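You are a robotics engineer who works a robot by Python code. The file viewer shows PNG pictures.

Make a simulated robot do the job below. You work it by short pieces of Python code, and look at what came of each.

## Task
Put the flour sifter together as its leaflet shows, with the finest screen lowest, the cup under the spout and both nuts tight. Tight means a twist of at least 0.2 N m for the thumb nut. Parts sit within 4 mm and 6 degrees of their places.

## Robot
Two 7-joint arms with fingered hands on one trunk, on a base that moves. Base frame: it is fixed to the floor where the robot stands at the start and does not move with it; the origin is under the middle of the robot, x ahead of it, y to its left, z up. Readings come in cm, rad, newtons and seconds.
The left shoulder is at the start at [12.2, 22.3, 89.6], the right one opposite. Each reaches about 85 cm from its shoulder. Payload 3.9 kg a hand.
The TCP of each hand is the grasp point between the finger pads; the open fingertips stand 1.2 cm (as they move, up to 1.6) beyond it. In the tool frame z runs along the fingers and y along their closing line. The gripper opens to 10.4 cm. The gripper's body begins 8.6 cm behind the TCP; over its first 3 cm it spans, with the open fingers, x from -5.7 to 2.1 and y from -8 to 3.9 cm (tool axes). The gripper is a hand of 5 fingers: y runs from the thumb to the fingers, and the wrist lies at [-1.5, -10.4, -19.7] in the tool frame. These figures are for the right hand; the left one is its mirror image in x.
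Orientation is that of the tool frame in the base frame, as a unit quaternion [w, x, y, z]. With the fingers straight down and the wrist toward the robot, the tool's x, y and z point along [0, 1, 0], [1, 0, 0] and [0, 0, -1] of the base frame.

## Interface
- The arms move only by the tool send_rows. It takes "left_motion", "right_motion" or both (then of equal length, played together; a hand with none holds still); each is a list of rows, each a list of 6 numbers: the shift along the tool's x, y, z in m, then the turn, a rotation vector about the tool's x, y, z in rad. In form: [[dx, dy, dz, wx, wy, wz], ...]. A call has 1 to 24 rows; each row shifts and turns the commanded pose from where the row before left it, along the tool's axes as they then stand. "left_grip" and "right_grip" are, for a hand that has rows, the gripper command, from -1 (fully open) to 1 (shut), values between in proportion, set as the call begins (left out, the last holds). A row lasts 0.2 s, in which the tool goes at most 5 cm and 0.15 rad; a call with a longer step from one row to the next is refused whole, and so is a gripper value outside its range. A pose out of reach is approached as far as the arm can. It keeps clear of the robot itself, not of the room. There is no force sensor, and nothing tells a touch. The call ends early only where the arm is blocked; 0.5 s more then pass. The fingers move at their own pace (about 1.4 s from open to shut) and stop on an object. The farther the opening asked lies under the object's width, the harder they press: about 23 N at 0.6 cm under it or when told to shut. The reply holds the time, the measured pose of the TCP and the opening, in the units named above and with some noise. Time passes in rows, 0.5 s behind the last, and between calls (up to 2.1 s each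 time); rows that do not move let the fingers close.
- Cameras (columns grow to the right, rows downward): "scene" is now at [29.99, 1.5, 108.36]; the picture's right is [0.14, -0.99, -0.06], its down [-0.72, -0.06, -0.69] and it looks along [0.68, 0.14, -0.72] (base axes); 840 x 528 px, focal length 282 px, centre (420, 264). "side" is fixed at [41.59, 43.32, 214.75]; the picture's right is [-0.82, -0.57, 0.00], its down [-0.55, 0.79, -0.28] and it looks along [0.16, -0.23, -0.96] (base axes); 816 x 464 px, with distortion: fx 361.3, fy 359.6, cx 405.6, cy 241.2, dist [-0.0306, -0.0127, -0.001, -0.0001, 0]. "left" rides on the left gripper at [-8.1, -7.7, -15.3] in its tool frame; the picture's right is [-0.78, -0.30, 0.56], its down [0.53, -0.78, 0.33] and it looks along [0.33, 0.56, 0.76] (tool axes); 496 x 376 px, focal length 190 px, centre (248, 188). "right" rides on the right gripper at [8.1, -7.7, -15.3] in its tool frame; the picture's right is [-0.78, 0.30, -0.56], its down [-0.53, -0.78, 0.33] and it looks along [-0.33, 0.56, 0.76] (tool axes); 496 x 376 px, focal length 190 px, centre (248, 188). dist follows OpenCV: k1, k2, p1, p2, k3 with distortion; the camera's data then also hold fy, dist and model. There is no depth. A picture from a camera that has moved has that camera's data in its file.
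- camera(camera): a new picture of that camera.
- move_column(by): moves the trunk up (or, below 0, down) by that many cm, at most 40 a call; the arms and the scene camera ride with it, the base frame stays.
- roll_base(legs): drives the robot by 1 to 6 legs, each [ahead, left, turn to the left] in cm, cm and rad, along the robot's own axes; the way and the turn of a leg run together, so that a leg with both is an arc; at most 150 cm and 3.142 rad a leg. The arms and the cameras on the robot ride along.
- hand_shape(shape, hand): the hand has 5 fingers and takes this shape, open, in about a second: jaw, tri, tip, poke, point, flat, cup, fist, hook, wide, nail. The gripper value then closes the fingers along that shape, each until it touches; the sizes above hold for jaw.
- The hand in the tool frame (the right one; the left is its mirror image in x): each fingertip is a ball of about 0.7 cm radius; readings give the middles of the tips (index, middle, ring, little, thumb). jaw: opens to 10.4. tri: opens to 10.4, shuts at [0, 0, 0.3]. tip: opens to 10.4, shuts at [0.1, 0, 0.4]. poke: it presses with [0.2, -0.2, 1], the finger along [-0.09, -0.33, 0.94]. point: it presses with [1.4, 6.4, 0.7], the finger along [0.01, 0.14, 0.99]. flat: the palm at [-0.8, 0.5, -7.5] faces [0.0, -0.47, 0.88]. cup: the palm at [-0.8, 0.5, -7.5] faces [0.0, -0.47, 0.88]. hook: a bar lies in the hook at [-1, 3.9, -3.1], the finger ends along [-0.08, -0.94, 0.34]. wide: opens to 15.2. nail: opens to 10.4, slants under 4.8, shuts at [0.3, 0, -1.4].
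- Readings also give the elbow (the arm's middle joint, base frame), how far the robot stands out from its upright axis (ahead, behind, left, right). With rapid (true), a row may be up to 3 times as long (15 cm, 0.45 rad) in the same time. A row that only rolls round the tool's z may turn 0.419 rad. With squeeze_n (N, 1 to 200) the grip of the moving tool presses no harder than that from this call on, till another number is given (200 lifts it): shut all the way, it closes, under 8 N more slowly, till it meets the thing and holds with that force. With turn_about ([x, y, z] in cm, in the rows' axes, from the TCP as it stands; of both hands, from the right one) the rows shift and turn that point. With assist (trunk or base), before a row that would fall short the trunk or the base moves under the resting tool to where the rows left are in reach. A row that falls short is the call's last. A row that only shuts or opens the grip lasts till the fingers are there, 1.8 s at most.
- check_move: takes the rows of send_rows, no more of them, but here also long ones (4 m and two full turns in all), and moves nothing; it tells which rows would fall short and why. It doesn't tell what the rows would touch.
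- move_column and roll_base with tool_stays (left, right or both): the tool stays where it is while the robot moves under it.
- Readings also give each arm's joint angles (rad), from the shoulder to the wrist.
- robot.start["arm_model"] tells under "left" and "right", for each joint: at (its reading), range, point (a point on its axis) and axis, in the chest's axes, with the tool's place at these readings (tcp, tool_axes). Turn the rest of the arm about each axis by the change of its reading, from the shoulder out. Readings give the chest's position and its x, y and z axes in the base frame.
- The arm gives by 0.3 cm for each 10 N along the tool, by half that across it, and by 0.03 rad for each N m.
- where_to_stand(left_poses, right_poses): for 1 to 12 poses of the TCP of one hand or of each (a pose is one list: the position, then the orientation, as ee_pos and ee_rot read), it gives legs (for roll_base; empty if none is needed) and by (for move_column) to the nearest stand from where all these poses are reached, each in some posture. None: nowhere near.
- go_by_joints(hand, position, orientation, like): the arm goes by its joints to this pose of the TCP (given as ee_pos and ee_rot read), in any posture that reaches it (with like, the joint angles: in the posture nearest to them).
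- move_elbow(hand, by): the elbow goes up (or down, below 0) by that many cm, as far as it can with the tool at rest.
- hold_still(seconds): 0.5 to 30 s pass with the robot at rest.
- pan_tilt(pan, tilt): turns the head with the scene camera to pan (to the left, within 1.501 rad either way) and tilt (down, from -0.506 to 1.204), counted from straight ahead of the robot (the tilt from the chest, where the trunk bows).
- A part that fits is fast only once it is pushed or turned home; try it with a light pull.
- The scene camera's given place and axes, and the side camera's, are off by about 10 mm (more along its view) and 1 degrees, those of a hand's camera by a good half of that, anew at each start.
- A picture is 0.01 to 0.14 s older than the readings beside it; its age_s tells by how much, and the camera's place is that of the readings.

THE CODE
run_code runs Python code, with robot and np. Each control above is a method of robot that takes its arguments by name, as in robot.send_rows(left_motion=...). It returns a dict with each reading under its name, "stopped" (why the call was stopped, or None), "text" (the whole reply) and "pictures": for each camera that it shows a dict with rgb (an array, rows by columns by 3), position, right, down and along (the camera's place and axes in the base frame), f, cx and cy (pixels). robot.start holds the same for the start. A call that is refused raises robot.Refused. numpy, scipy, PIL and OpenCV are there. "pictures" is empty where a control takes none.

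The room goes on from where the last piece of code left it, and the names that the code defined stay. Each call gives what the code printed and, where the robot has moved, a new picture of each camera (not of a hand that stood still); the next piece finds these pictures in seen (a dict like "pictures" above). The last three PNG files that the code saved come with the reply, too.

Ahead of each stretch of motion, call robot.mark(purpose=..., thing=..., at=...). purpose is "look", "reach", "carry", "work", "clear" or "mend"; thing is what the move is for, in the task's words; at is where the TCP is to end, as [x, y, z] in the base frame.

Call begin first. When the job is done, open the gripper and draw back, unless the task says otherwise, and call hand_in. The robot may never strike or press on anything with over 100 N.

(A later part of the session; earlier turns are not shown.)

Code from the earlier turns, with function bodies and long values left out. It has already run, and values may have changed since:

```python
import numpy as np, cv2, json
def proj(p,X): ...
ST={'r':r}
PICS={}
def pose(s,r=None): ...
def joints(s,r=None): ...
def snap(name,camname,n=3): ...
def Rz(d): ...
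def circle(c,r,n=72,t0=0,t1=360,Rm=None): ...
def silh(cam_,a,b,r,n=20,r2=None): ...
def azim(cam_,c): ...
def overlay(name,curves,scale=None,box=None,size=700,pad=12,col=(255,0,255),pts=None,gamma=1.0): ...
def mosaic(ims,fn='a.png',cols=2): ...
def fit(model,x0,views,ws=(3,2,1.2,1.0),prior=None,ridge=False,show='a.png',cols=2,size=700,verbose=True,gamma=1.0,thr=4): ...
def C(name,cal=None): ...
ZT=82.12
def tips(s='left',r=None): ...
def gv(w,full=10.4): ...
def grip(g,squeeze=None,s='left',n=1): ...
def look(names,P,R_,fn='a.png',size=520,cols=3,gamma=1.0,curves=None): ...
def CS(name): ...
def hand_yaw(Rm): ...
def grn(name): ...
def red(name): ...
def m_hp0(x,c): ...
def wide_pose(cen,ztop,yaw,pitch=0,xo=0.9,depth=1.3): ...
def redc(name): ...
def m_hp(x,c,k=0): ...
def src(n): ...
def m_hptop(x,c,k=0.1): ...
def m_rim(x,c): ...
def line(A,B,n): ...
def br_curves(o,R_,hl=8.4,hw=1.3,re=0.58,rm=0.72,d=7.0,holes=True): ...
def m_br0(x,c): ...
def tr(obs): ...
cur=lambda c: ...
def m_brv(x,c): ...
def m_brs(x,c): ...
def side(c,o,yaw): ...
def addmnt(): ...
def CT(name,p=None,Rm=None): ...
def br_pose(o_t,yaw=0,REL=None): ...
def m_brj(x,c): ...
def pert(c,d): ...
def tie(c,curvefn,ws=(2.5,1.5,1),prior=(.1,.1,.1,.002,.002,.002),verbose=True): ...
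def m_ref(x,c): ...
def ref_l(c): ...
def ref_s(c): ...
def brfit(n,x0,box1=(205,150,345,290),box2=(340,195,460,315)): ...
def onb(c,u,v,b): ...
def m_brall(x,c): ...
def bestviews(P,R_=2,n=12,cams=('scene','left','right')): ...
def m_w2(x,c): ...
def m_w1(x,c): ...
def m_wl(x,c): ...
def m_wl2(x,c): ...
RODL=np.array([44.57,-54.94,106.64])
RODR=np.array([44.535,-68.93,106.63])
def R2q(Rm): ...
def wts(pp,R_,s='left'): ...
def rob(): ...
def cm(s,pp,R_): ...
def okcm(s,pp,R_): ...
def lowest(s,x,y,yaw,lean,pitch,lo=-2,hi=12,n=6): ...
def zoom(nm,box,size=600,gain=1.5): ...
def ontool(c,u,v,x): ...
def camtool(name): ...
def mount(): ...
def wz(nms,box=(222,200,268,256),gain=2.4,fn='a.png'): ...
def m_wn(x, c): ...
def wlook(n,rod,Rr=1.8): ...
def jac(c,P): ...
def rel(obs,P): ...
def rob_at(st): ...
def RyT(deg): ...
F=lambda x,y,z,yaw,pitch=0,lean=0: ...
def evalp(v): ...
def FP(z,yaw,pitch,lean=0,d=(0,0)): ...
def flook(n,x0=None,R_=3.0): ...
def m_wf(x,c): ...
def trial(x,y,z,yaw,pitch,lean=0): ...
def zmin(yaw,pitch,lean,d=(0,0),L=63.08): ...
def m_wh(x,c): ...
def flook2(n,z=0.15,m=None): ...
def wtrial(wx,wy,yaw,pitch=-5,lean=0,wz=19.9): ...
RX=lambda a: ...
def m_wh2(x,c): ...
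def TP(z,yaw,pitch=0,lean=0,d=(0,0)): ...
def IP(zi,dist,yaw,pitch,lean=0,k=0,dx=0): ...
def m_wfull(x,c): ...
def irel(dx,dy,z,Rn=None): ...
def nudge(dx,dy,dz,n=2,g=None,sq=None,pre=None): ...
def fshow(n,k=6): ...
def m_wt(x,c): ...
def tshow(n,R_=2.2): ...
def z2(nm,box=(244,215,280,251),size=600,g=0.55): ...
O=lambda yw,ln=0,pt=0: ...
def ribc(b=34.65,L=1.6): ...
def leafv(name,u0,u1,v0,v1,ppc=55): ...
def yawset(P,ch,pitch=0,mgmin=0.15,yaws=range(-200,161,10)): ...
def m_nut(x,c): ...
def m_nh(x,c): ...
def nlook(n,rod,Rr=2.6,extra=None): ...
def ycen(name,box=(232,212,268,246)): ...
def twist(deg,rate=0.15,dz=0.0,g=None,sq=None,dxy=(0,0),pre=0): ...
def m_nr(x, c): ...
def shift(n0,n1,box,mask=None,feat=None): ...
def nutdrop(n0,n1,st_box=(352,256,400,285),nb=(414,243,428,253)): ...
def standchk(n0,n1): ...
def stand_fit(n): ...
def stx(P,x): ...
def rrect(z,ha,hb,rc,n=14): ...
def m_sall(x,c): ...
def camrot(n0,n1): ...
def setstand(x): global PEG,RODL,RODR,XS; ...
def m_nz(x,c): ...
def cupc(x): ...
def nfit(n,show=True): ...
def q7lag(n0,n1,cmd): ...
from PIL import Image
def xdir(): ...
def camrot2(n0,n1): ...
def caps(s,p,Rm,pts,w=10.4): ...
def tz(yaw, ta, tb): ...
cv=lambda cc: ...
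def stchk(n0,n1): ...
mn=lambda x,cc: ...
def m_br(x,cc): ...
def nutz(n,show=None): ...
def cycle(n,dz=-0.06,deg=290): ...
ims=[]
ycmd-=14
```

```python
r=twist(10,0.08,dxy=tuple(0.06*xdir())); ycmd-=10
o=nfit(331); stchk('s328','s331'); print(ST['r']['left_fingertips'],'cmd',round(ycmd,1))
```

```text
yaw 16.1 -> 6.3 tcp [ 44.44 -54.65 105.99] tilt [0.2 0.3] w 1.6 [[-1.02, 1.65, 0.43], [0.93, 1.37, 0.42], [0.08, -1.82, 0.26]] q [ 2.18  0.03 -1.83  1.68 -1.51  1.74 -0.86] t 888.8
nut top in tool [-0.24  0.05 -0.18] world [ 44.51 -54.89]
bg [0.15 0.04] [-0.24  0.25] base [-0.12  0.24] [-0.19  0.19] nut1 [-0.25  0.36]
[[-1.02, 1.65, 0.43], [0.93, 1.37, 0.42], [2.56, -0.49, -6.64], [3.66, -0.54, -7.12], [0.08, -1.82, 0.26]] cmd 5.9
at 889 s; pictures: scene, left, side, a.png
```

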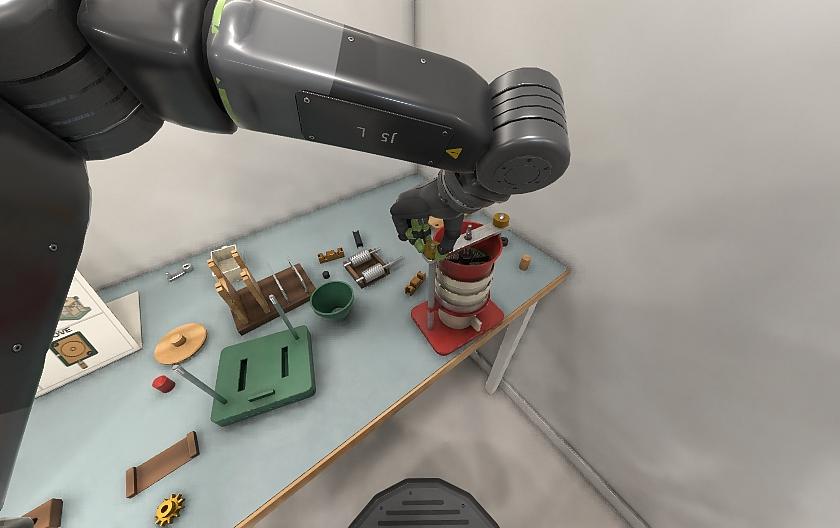

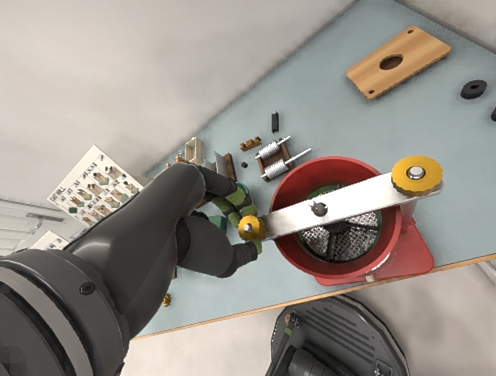

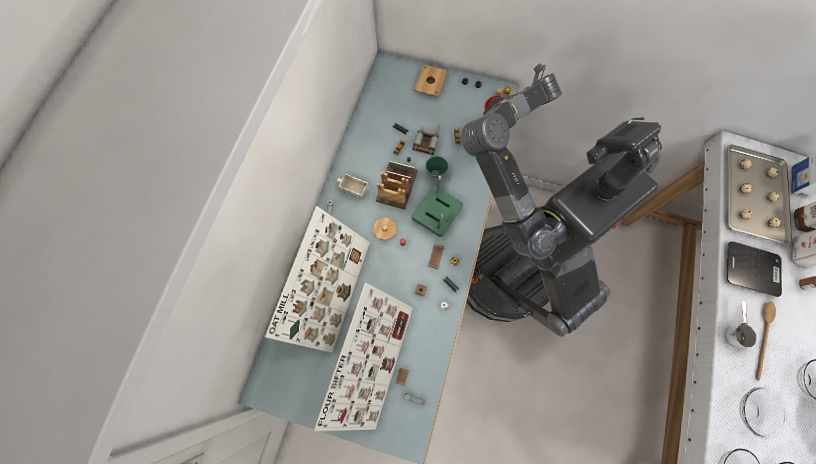

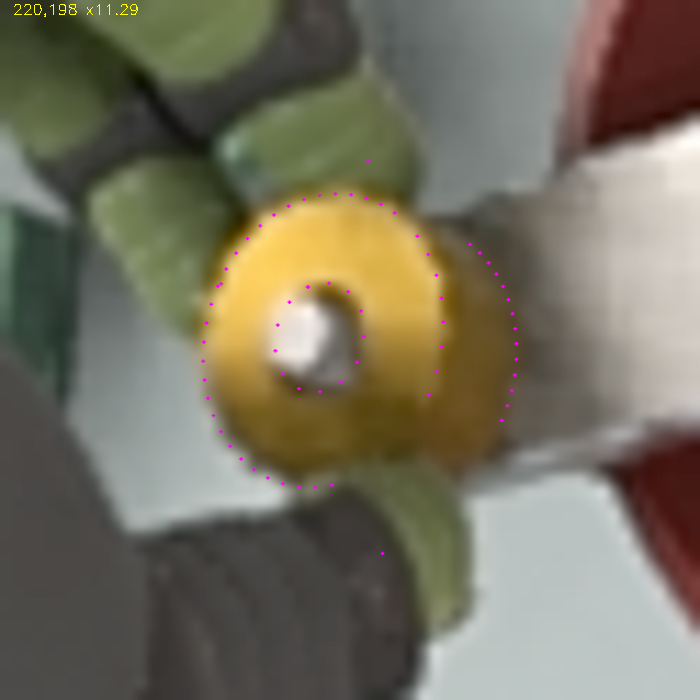

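```python
snap('l332','left',16)
r=grip(gv(3.8),n=2)
o=nfit(333); snap('l334','left',16); stchk('s328','s333'); print(ST['r']['left_fingertips'],hand_yaw(pose('left')[1]),pose('left')[0].round(2),joints('left'))
camrot('l332','l334'); camrot('l331','l333'); snap('s334','scene',16); nutz(334)
```

```text
width 3.53 [[-0.89, 2.56, 0.36], [0.92, 2.57, 0.45], [2.49, -0.72, -5.53], [3.75, -0.83, -6.26], [-0.06, -2.72, 0.27]]
nut top in tool [-0.09  0.07 -0.13] world [ 44.6  -54.96]
bg [0.31 0.08] [-0.16  0.32] base [0.06 0.29] [-0.02  0.3 ] nut1 [0.01 0.41]
[[-0.89, 2.56, 0.36], [0.92, 2.57, 0.45], [2.49, -0.72, -5.53], [3.75, -0.83, -6.26], [-0.06, -2.72, 0.27]] 6.102583810913008 [ 44.52 -54.88 106.04] [ 2.183  0.024 -1.829  1.676 -1.513  1.737 -0.864]
l332 l334 n [116  36] rot mrad (a,b,z) [-0.5 -0.6 -6.1] +- [0.3 0.6 0.1] shift [-0.08 -0.05 -0.03] res 0.08 | readings [-0.  -3.3 -4.8] [-0.04 -0.14  0.03]
l331 l333 n [116  34] rot mrad (a,b,z) [-0.5 -0.6 -6.1] +- [0.3 0.6 0.1] shift [-0.08 -0.05 -0.03] res 0.09 | readings [-0.  -3.3 -4.8] [-0.04 -0.14  0.03]
stand offs [-0.03  0.06] nut2 top 106.35 [0.01 0.02]
at 891 s; pictures: scene, left, side, a.png
```

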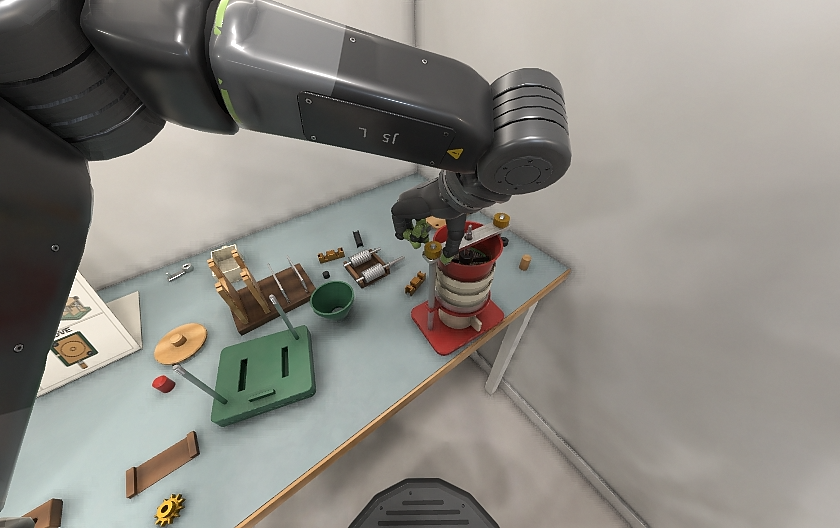

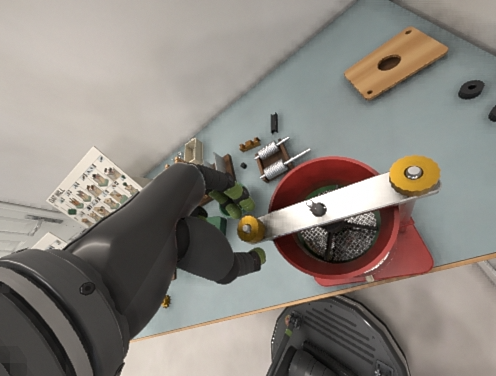

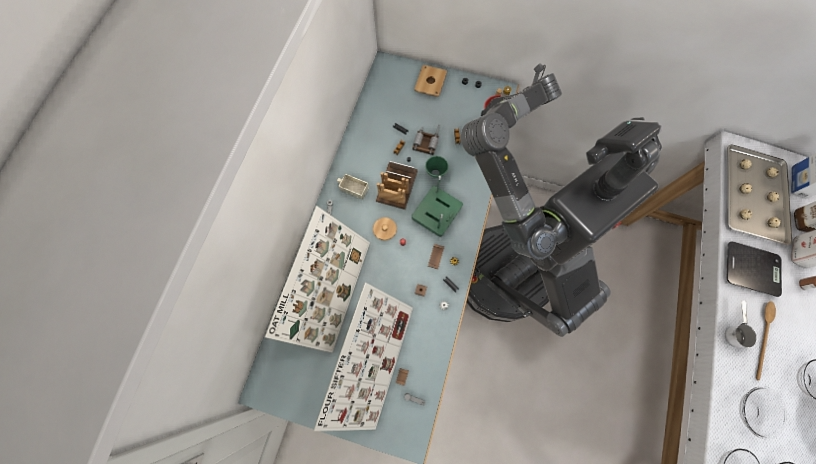

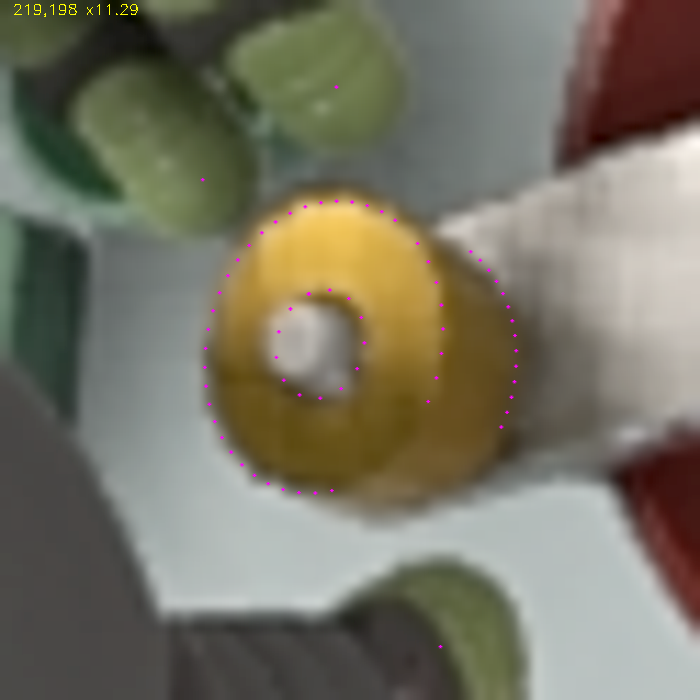

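```python
ycmd=5.95
r=grip(1,21,n=1)
r=twist(13,0.08,dxy=tuple(0.02*xdir())); ycmd-=13
o=nfit(335); stchk('s333','s335'); print(ST['r']['left_fingertips'],'cmd',round(ycmd,1))
```

```text
width 1.38 [[-0.99, 1.62, 0.54], [0.85, 1.47, 0.38], [2.51, -0.73, -5.66], [3.65, -0.83, -6.23], [0.05, -1.8, 0.38]]
yaw 6.1 -> -6.8 tcp [ 44.55 -54.79 105.99] tilt [0.2 0.1] w 1.28 [[-0.99, 1.62, 0.54], [0.99, 1.38, 0.24], [-0.29, -1.69, 0.38]] q [ 2.18  0.09 -1.81  1.78 -1.6   1.65 -1.02] t 893.5
nut top in tool [-0.22  0.09 -0.18] world [ 44.61 -55.03]
bg [ 0.14 -0.07] [0.1 0. ] base [0.16 0.04] [ 0.16 -0.04] nut1 [ 0.18 -0.01]
[[-0.99, 1.62, 0.54], [0.99, 1.38, 0.24], [2.53, -0.43, -6.52], [3.65, -0.6, -6.97], [-0.29, -1.69, 0.38]] cmd -7.0
at 893 s; pictures: scene, left, side, a.png
```

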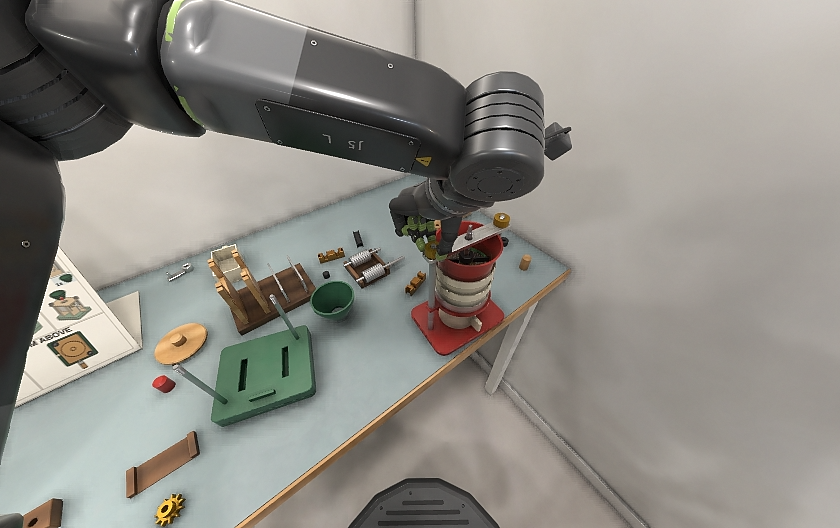

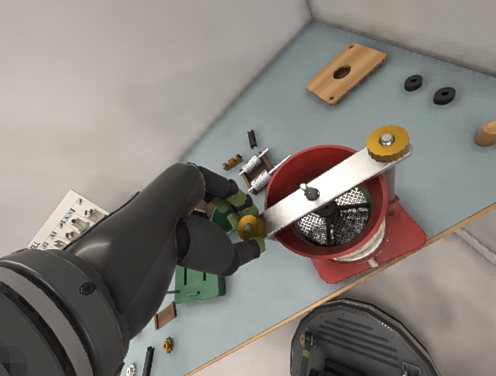

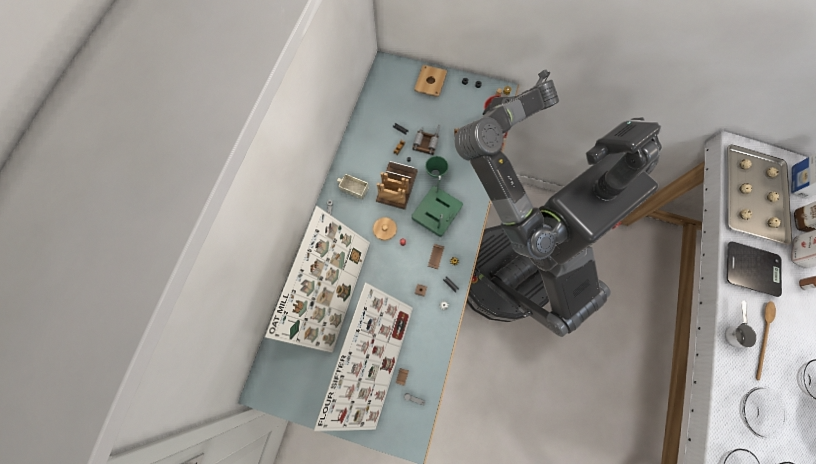

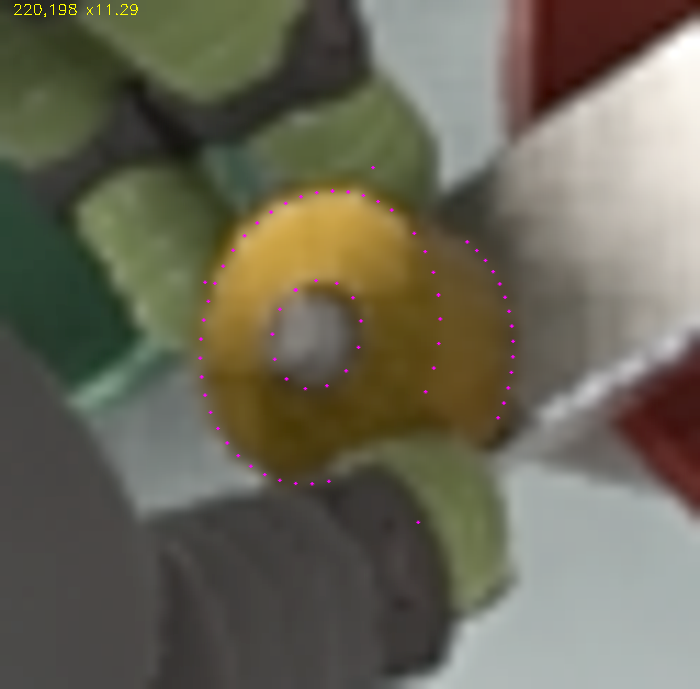

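```python
r=twist(7,0.07); ycmd-=7
o=nfit(336); stchk('s333','s336'); print(ST['r']['left_fingertips'],'cmd',round(ycmd,1))
```

```text
yaw -6.8 -> -13.4 tcp [ 44.55 -54.79 106.01] tilt [ 0.2 -0. ] w 1.28 [[-0.99, 1.62, 0.54], [0.99, 1.38, 0.24], [-0.3, -1.75, 0.24]] q [ 2.18  0.13 -1.8   1.82 -1.65  1.59 -1.1 ] t 894.3
nut top in tool [-0.21  0.11 -0.16] world [ 44.6  -55.03]
bg [0.16 0.02] [0.19 0.06] base [0.26 0.12] [ 0.32 -0.02] nut1 [0.38 0.02]
[[-0.99, 1.62, 0.54], [0.99, 1.38, 0.24], [2.5, -0.53, -6.62], [3.78, -0.52, -7.04], [-0.3, -1.75, 0.24]] cmd -14.1
at 894 s; pictures: scene, left, side, a.png
```

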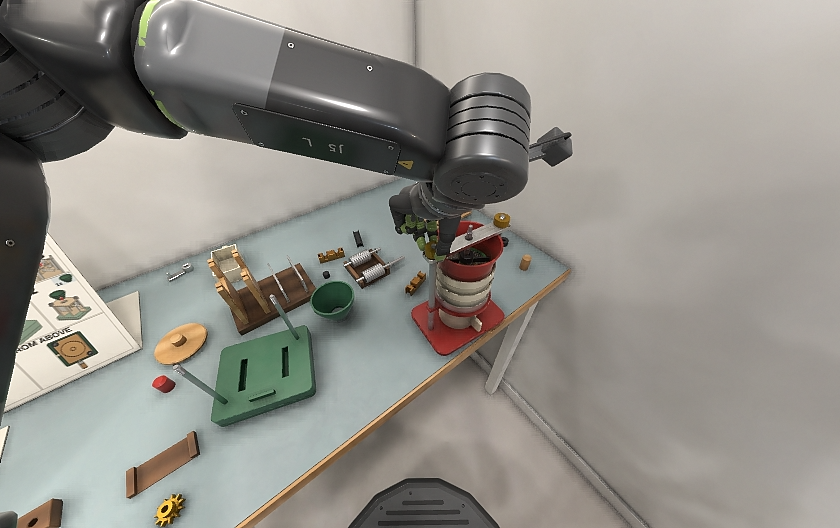

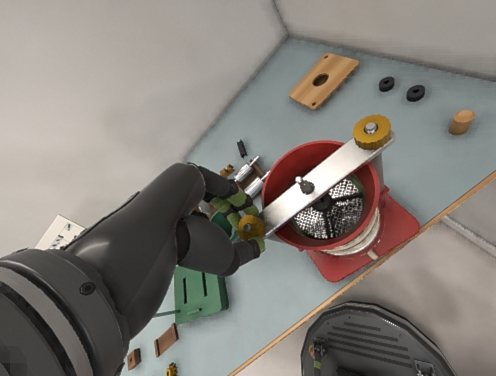

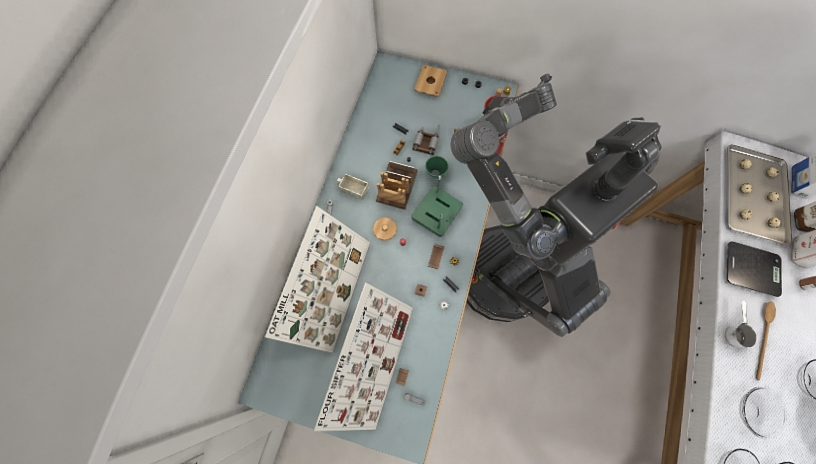

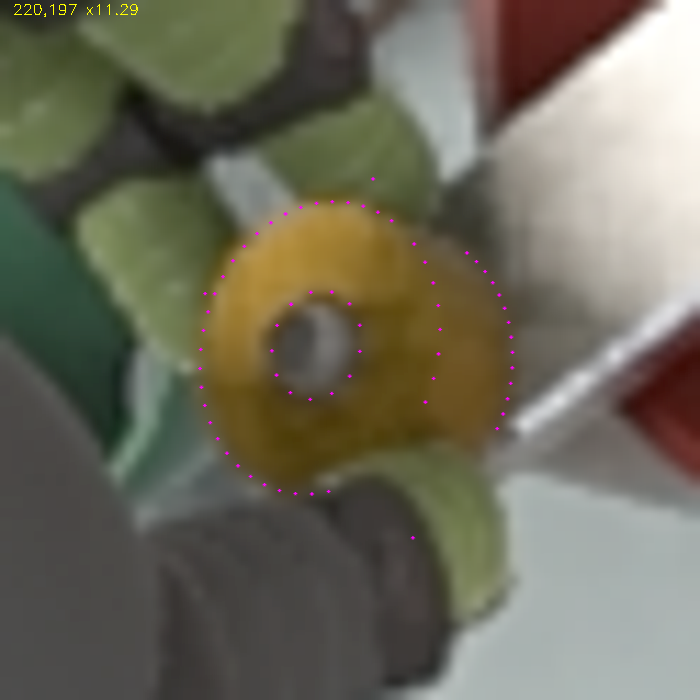

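```python
snap('l337','left',16)
r=grip(gv(3.8),n=2)
o=nfit(338); snap('l339','left',16); stchk('s333','s338'); print(ST['r']['left_fingertips'],hand_yaw(pose('left')[1]),pose('left')[0].round(2),joints('left'))
camrot('l337','l339'); camrot('l336','l338'); snap('s339','scene',16); nutz(339)
```

```text
width 3.81 [[-0.87, 2.61, 0.4], [0.87, 2.68, 0.37], [2.51, -0.66, -5.61], [3.57, -0.92, -6.25], [-0.05, -2.78, 0.37]]
nut top in tool [-0.17  0.06 -0.33] world [ 44.4  -55.16]
bg [ 0.01 -0.  ] [ 0.05 -0.02] base [0.02 0.09] [ 0.04 -0.01] nut1 [ 0.04 -0.03]
[[-0.87, 2.61, 0.4], [0.87, 2.68, 0.37], [2.51, -0.66, -5.61], [3.57, -0.92, -6.25], [-0.05, -2.78, 0.37]] -13.933956099100456 [ 44.38 -54.98 105.84] [ 2.18   0.134 -1.803  1.826 -1.651  1.59  -1.11 ]
l337 l339 n [89  1] rot mrad (a,b,z) [-1.7 -1.2 -9.9] +- [0.4 0.5 0.2] shift [-0.19  0.04 -0.04] res 0.16 | readings [ 0.5 -1.1 -7.4] [ 0.05 -0.11 -0.09]
l336 l338 n [86  1] rot mrad (a,b,z) [-1.8 -1.  -9.9] +- [0.4 0.5 0.3] shift [-0.18  0.05 -0.04] res 0.17 | readings [ 0.5 -1.1 -7.4] [ 0.05 -0.11 -0.09]
stand offs [-0.03  0.06] nut2 top 106.35 [0.01 0.01]
at 896 s; pictures: scene, left, side, a.png
```

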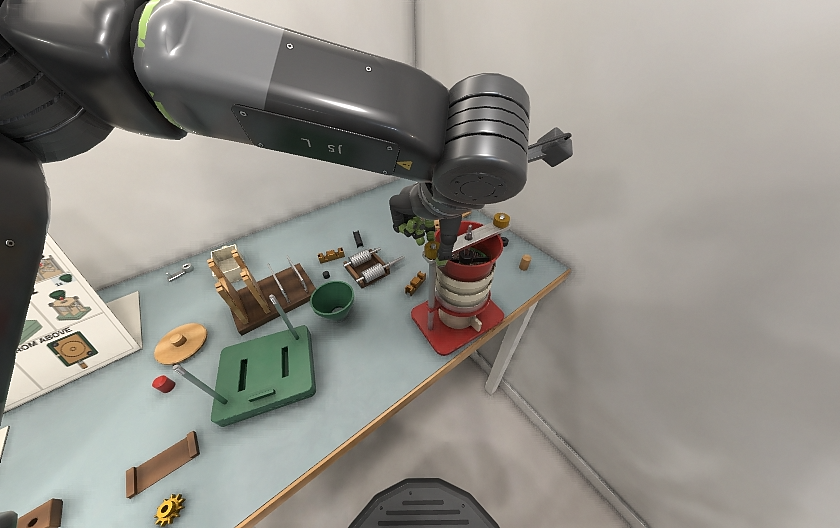

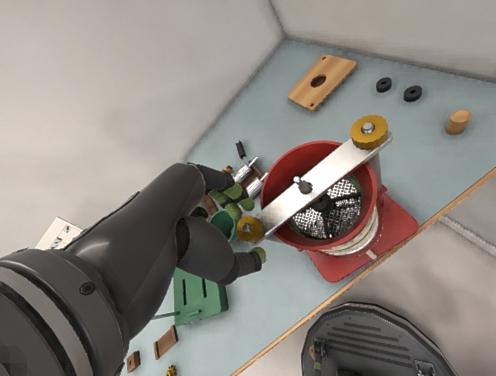

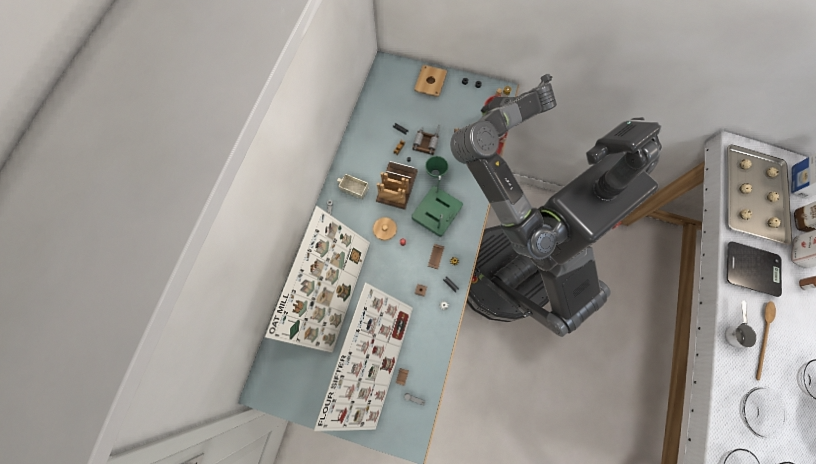

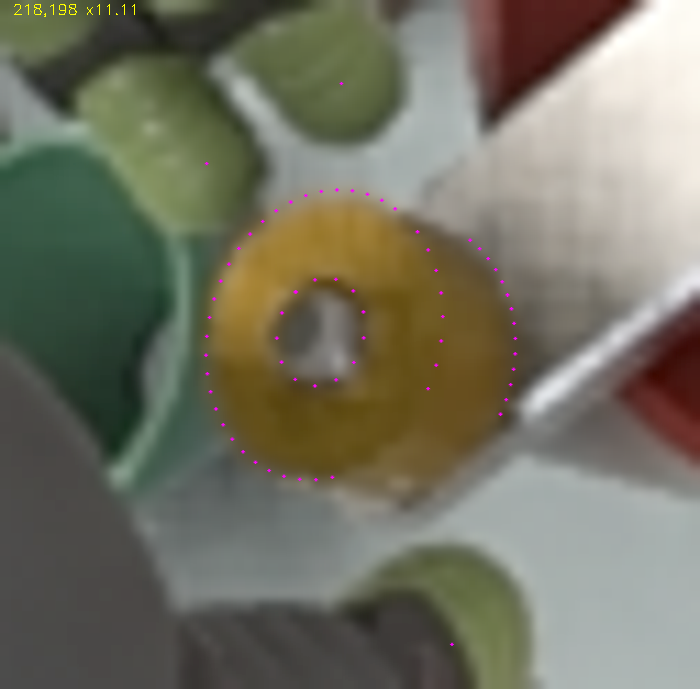

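```python
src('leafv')
CRK=np.array([96.9,-15.5,82.8]); KNOB=np.array([65.35,-9.52,83.5]); CAP=np.array([72.8,-43.9,82.8])
for P in (CRK,KNOB,CAP): print(bestviews(P,n=10))
look(['l93','l94','l96'],CRK,6,size=600,cols=3,fn='a.png',gamma=0.9)
Image.fromarray(PICS['L3']['rgb']).resize((1680,1056),Image.LANCZOS).save('b.png')
```

```text
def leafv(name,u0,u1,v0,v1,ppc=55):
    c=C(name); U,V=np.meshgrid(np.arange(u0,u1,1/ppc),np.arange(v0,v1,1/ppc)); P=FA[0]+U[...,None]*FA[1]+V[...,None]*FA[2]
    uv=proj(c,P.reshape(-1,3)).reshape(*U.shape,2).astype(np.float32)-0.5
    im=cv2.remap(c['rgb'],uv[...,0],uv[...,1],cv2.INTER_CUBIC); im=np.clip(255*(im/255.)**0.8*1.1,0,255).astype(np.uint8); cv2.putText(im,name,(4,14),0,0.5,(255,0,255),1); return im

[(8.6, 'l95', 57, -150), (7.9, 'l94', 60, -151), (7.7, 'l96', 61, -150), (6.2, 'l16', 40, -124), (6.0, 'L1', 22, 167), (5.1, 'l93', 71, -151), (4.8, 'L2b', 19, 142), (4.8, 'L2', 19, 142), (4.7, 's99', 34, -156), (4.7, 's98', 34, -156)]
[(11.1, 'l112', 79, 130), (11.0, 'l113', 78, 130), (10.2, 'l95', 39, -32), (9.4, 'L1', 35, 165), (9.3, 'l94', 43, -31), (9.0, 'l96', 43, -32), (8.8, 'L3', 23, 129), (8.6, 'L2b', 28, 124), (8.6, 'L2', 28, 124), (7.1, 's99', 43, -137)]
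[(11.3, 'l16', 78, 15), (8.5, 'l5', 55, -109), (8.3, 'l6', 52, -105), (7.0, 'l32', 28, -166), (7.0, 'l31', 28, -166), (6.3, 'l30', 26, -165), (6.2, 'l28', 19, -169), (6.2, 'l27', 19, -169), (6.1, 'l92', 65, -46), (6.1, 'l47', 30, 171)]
at 896 s; pictures: a.png, b.png
```

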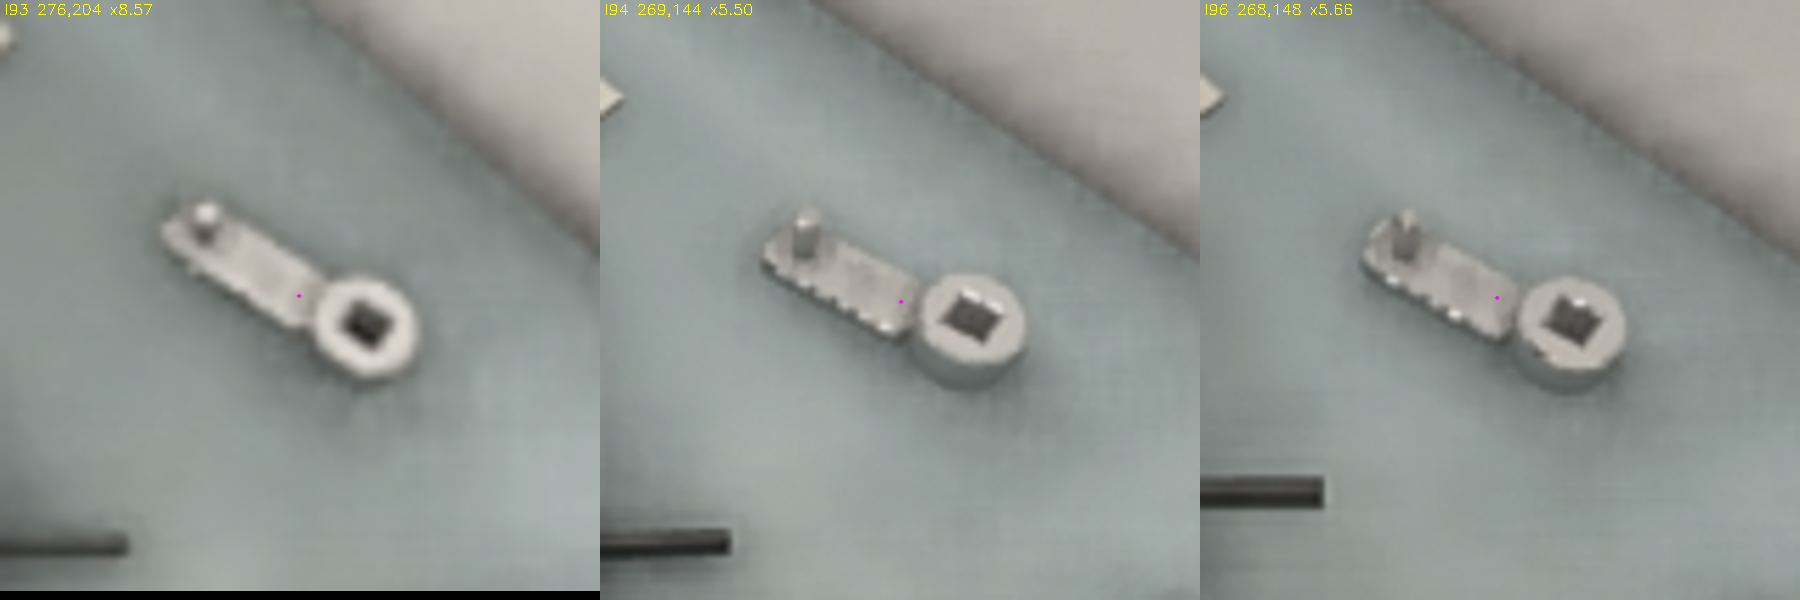

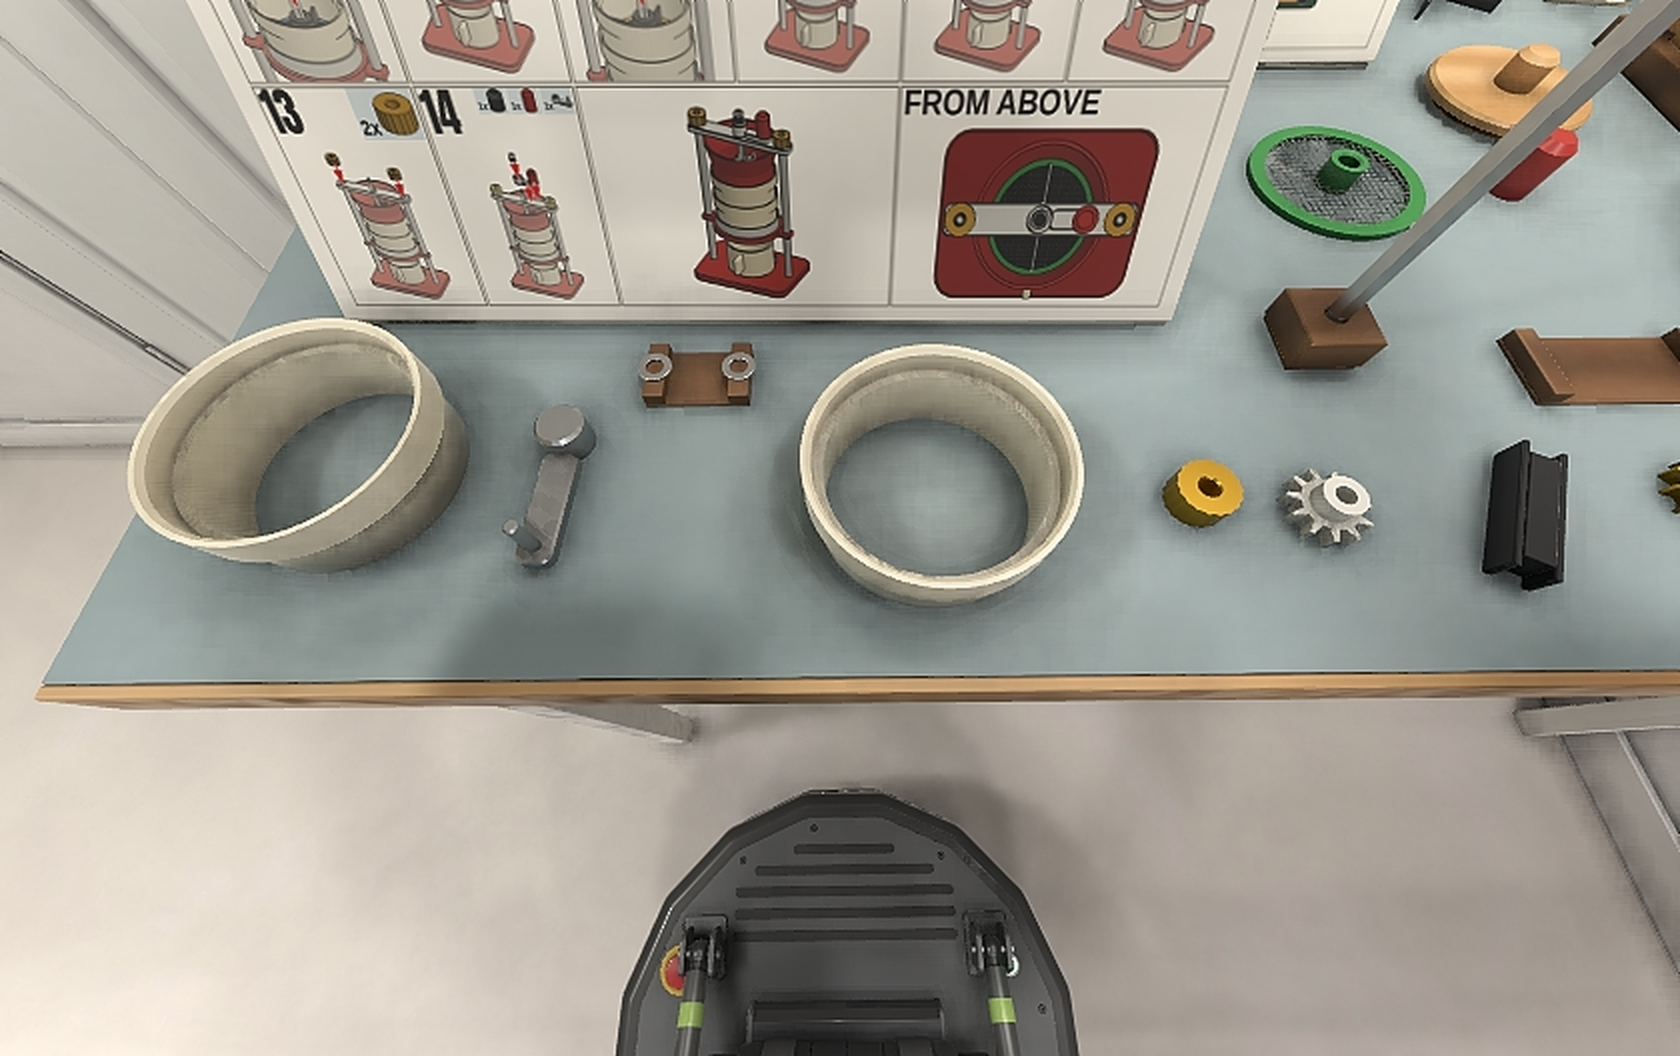

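```python
im=PICS['L3']['rgb']
def crop(n,b,k,g=0.85):
    a=PICS[n]['rgb'][b[1]:b[3],b[0]:b[2]]; a=cv2.resize(a,None,fx=k,fy=k,interpolation=cv2.INTER_CUBIC); return np.clip(255*(a/255.)**g,0,255).astype(np.uint8)
A=crop('L3',(205,40,315,155),8); B=crop('L3',(330,45,420,155),8)
Image.fromarray(np.hstack([A,np.vstack([B,np.zeros((A.shape[0]-B.shape[0],B.shape[1],3),np.uint8)])])).save('a.png')
Image.fromarray(crop('L3',(455,55,590,155),9)).save('b.png')
ims=[]
for n,P,R_ in (('l112',KNOB,3),('l95',KNOB,3),('L3',KNOB,3),('l16',CAP,3),('l5',CAP,3),('l92',CAP,3),('l133',CAP,3),('l110',CAP,3)):
    c=C(n); u=proj(c,P); h=R_*c['f']/((P-c['position'])@c['along']); ims.append(overlay(n,[np.array([P,P])],box=(u[0]-h,u[1]-h,u[0]+h,u[1]+h),size=440,gamma=0.7))
mosaic(ims,'c.png',4)
```

```text
at 896 s; pictures: a.png, b.png, c.png
```

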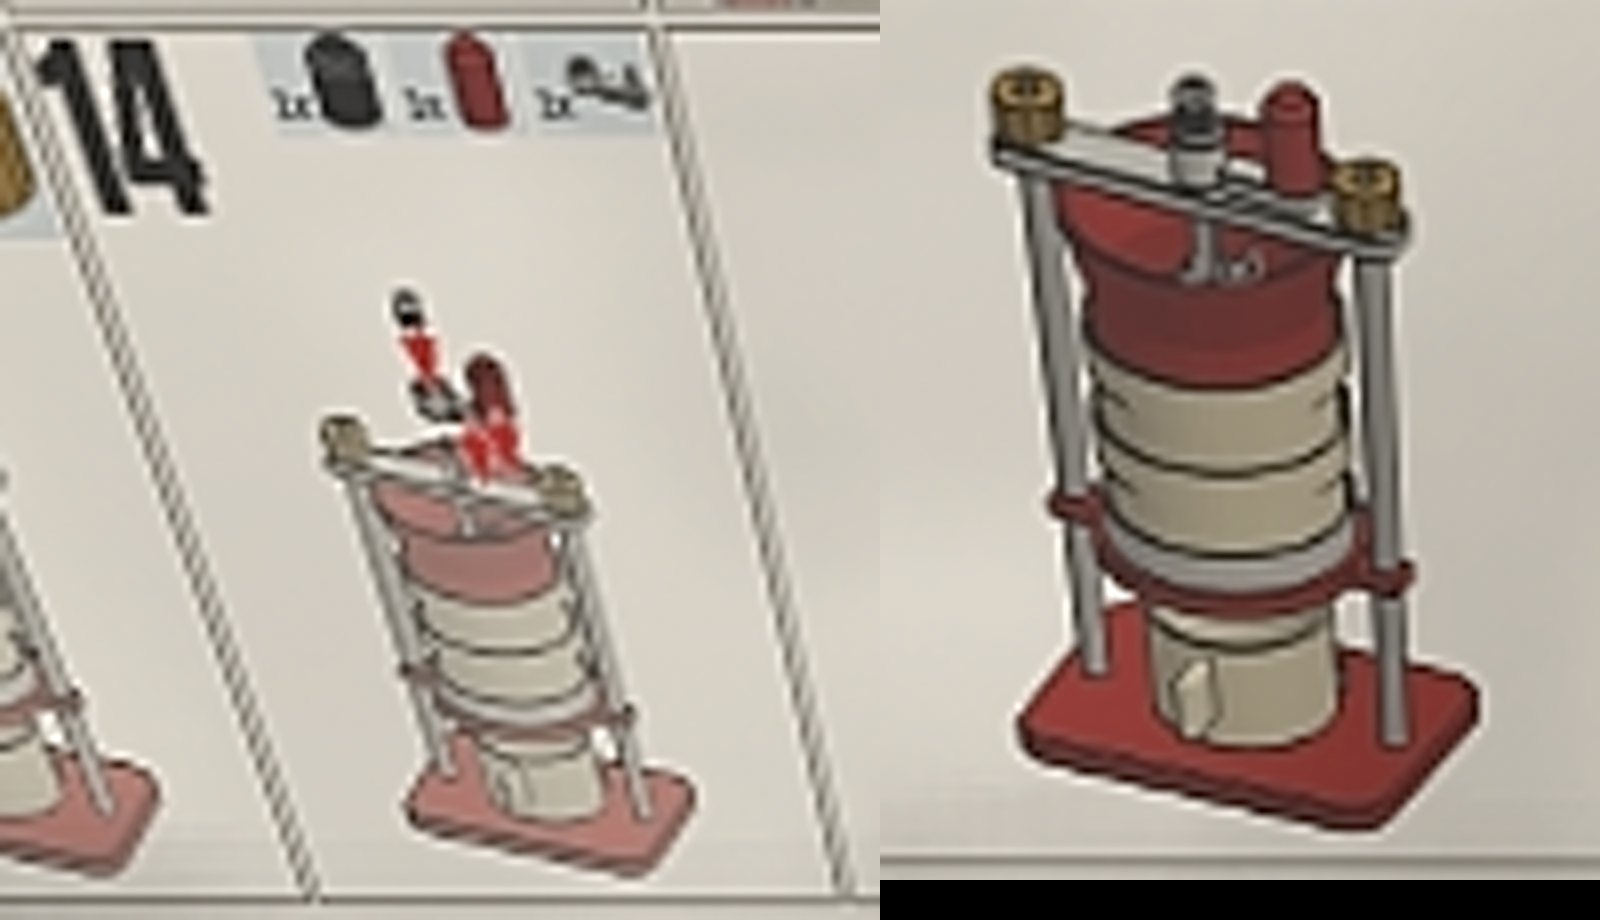

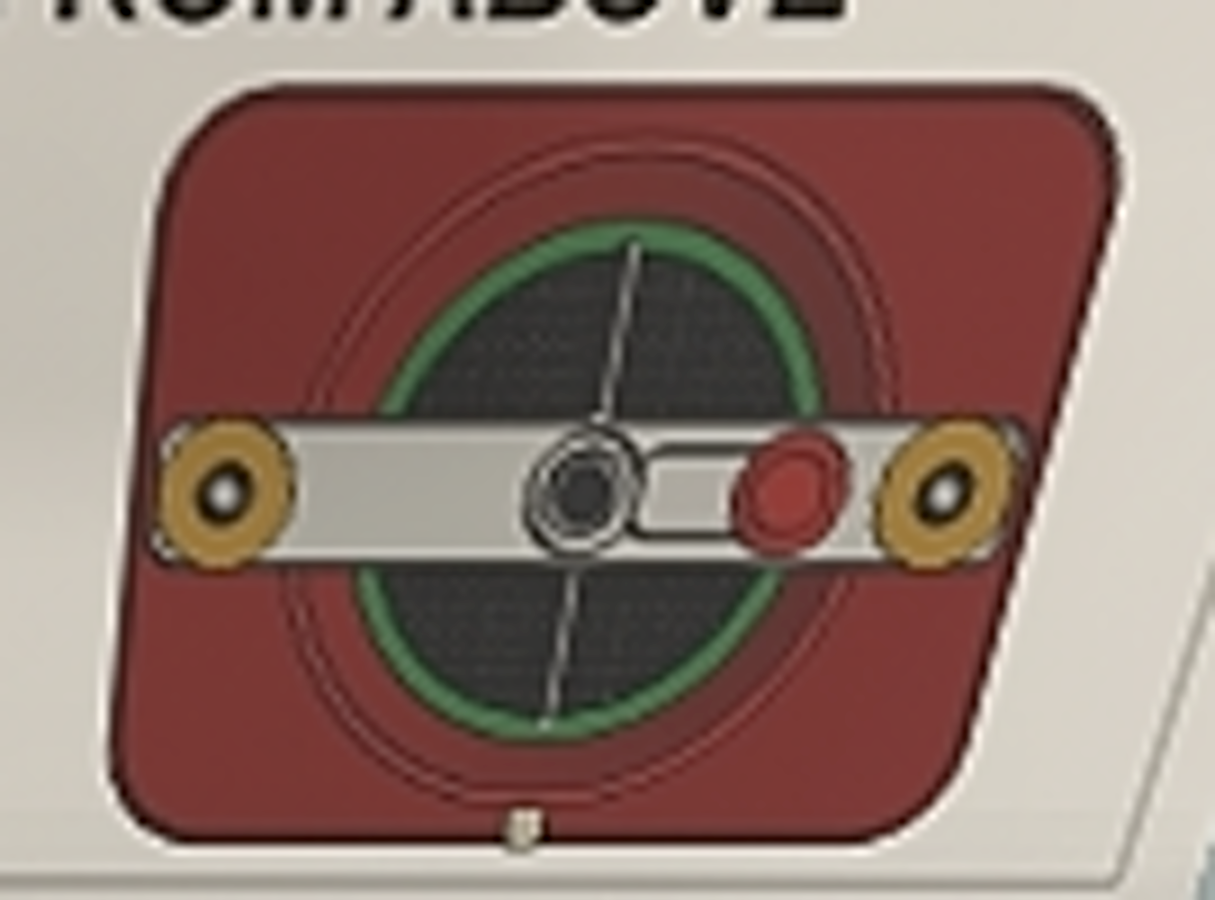

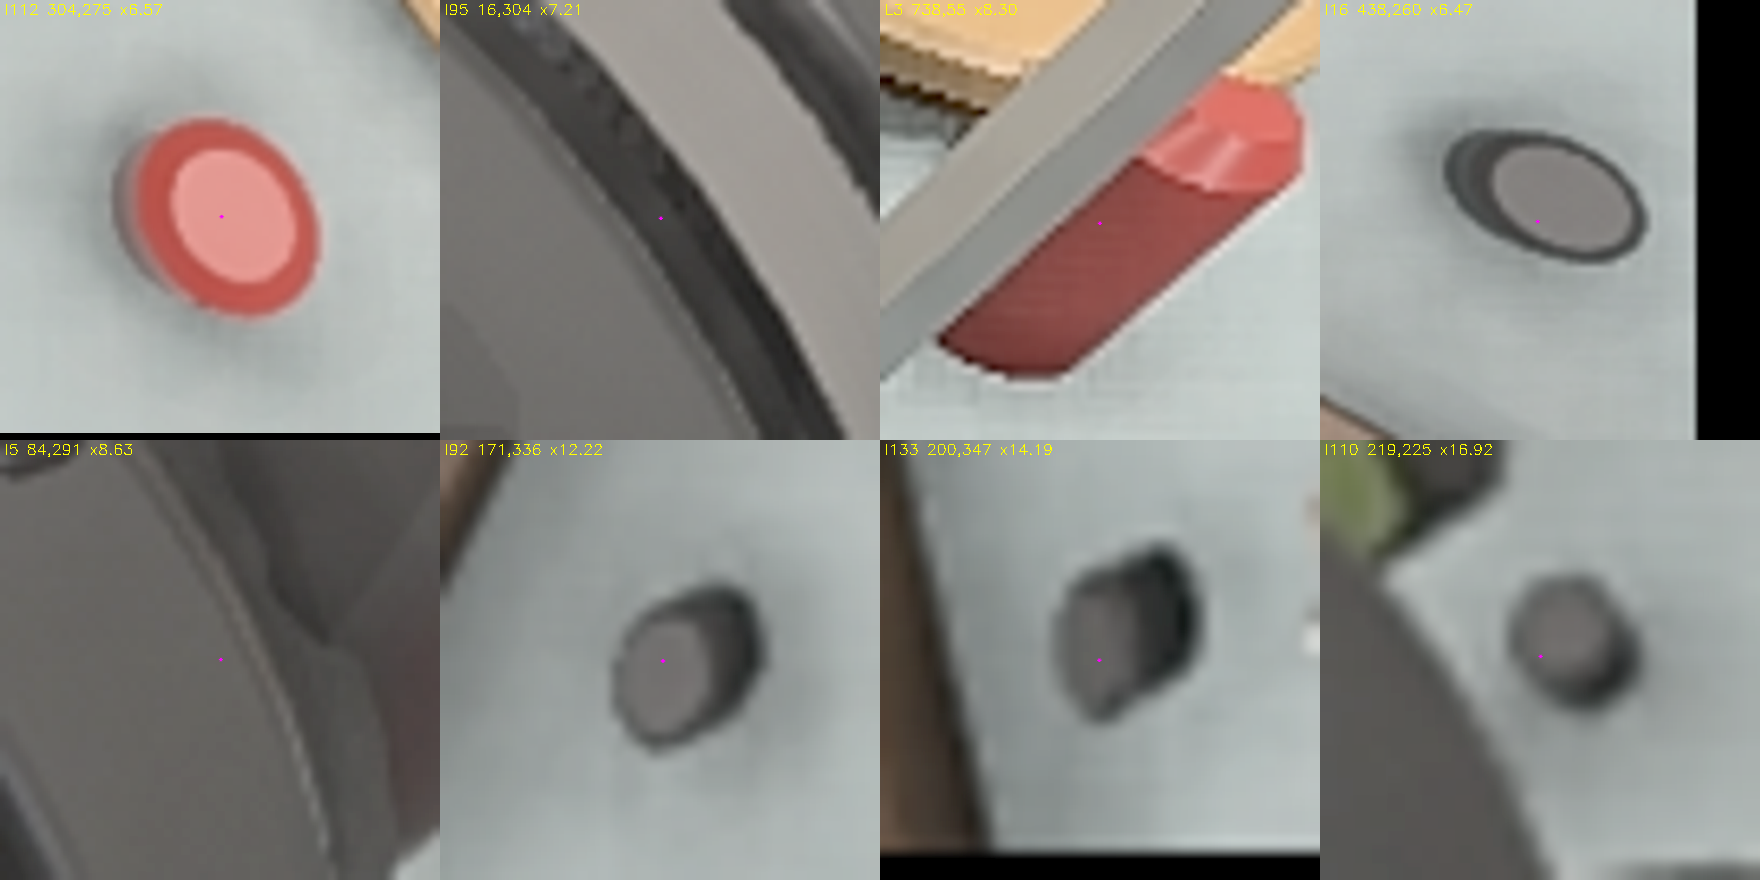

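```python
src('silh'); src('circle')
def m_crank(x,c,z0=None,R_=None):
    # x: a,b,angle,hubR,hubH,armL,armHalfW,armT,pinL,pinR,pinH,holeHalf
    z0=ZT if z0 is None else z0; R_=Rz(x[2]) if R_ is None else R_@Rz(x[2]); o=np.array([x[0],x[1],z0]); F=lambda P:np.asarray(P,float)@R_.T+o; az=azim(c,o)-x[2]
    out=[F(circle([0,0,x[4]],x[3],36))]
    b=circle([0,0,0],x[3],24,az-75,az+75); b=b[~((b[:,0]>0)&(abs(b[:,1])<x[6]+0.25))]
    if len(b)>2: out.append(F(circle([0,0,0],x[3],10,az-50,az+50)))
    h=x[11]
    for p0,p1 in (((h,-h),(h,h)),((-h,-h),(-h,h)),((-h,h),(h,h)),((-h,-h),(h,-h))):
        p0=np.array(p0);p1=np.array(p1); out.append(F(line(np.r_[p0+(p1-p0)*.2,x[4]],np.r_[p0+(p1-p0)*.8,x[4]],4)))
    for s in (1,-1):
        near=np.sin(np.radians(az))*s>0
        out.append(F(line([1.8,s*x[6],x[7]],[x[5]-1.3,s*x[6],x[7]],10)))
        if near: out.append(F(line([1.8,s*x[6],0],[x[5]-0.6,s*x[6],0],10)))
    out+=silh(c,F([x[8],0,x[7]+0.1]),F([x[8],0,x[10]-0.15]),x[9],5)
    return out
xc0=[97.2,-17.2,101,1.15,1.3,4.9,0.8,0.35,4.0,0.28,1.7,0.48]
XC=fit(m_crank,xc0,['l93','l94','l95','l96'],ws=(3,2,1.2,1),prior=[.4,.4,4,.15,.4,.01,.15,.2,.3,.1,.01,.1],show='a.png',cols=2,size=800,thr=2)
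def m_cyl(x,c,z0=None):
    # a,b,R,H(shoulder),Rtop,Htop
    z0=ZT if z0 is None else z0; o=np.array([x[0],x[1],z0]); az=azim(c,o)
    return [circle(o+[0,0,x[5]],x[4],24),circle(o+[0,0,x[3]],x[2],18,az-100,az+100),circle(o,x[2],12,az-65,az+65)]+silh(c,o+[0,0,0.15],o+[0,0,x[3]-0.15],x[2],5)
XK=fit(m_cyl,[65.35,-9.52,1.1,2.1,0.75,2.5],['l112','l113','s303','s308','s99','s339'][:2]+[CS('s308')],ws=(3,2,1.2,1),prior=[.3,.3,.15,.3,.15,.3],show='b.png',cols=3,size=520,thr=2)
XP=fit(m_cyl,[72.95,-44.0,0.8,1.1,0.6,1.3],['l92','l133','l16',CS('s308'),CS('s287')],ws=(3,2,1.2,1),prior=[.3,.3,.15,.3,.15,.3],show='c.png',cols=3,size=520,thr=2,gamma=0.7)
```

```text
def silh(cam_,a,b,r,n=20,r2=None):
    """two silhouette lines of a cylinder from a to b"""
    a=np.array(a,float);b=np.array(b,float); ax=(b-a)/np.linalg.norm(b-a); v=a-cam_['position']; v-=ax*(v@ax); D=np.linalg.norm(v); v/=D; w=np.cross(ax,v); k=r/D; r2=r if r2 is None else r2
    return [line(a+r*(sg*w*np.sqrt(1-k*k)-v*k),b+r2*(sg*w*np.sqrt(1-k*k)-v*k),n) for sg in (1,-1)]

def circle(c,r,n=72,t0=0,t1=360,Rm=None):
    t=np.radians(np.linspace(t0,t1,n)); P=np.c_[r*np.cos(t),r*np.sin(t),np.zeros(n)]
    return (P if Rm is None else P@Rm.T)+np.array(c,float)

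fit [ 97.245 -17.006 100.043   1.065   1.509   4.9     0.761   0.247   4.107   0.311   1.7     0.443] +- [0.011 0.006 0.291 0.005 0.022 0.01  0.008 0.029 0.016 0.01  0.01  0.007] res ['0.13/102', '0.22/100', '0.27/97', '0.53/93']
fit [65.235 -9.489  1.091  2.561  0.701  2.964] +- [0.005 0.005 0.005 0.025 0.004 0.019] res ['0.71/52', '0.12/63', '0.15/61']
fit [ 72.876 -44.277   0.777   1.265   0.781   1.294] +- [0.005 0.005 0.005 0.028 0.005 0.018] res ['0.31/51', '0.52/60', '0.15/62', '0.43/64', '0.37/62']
at 896 s; pictures: a.png, b.png, c.png
```

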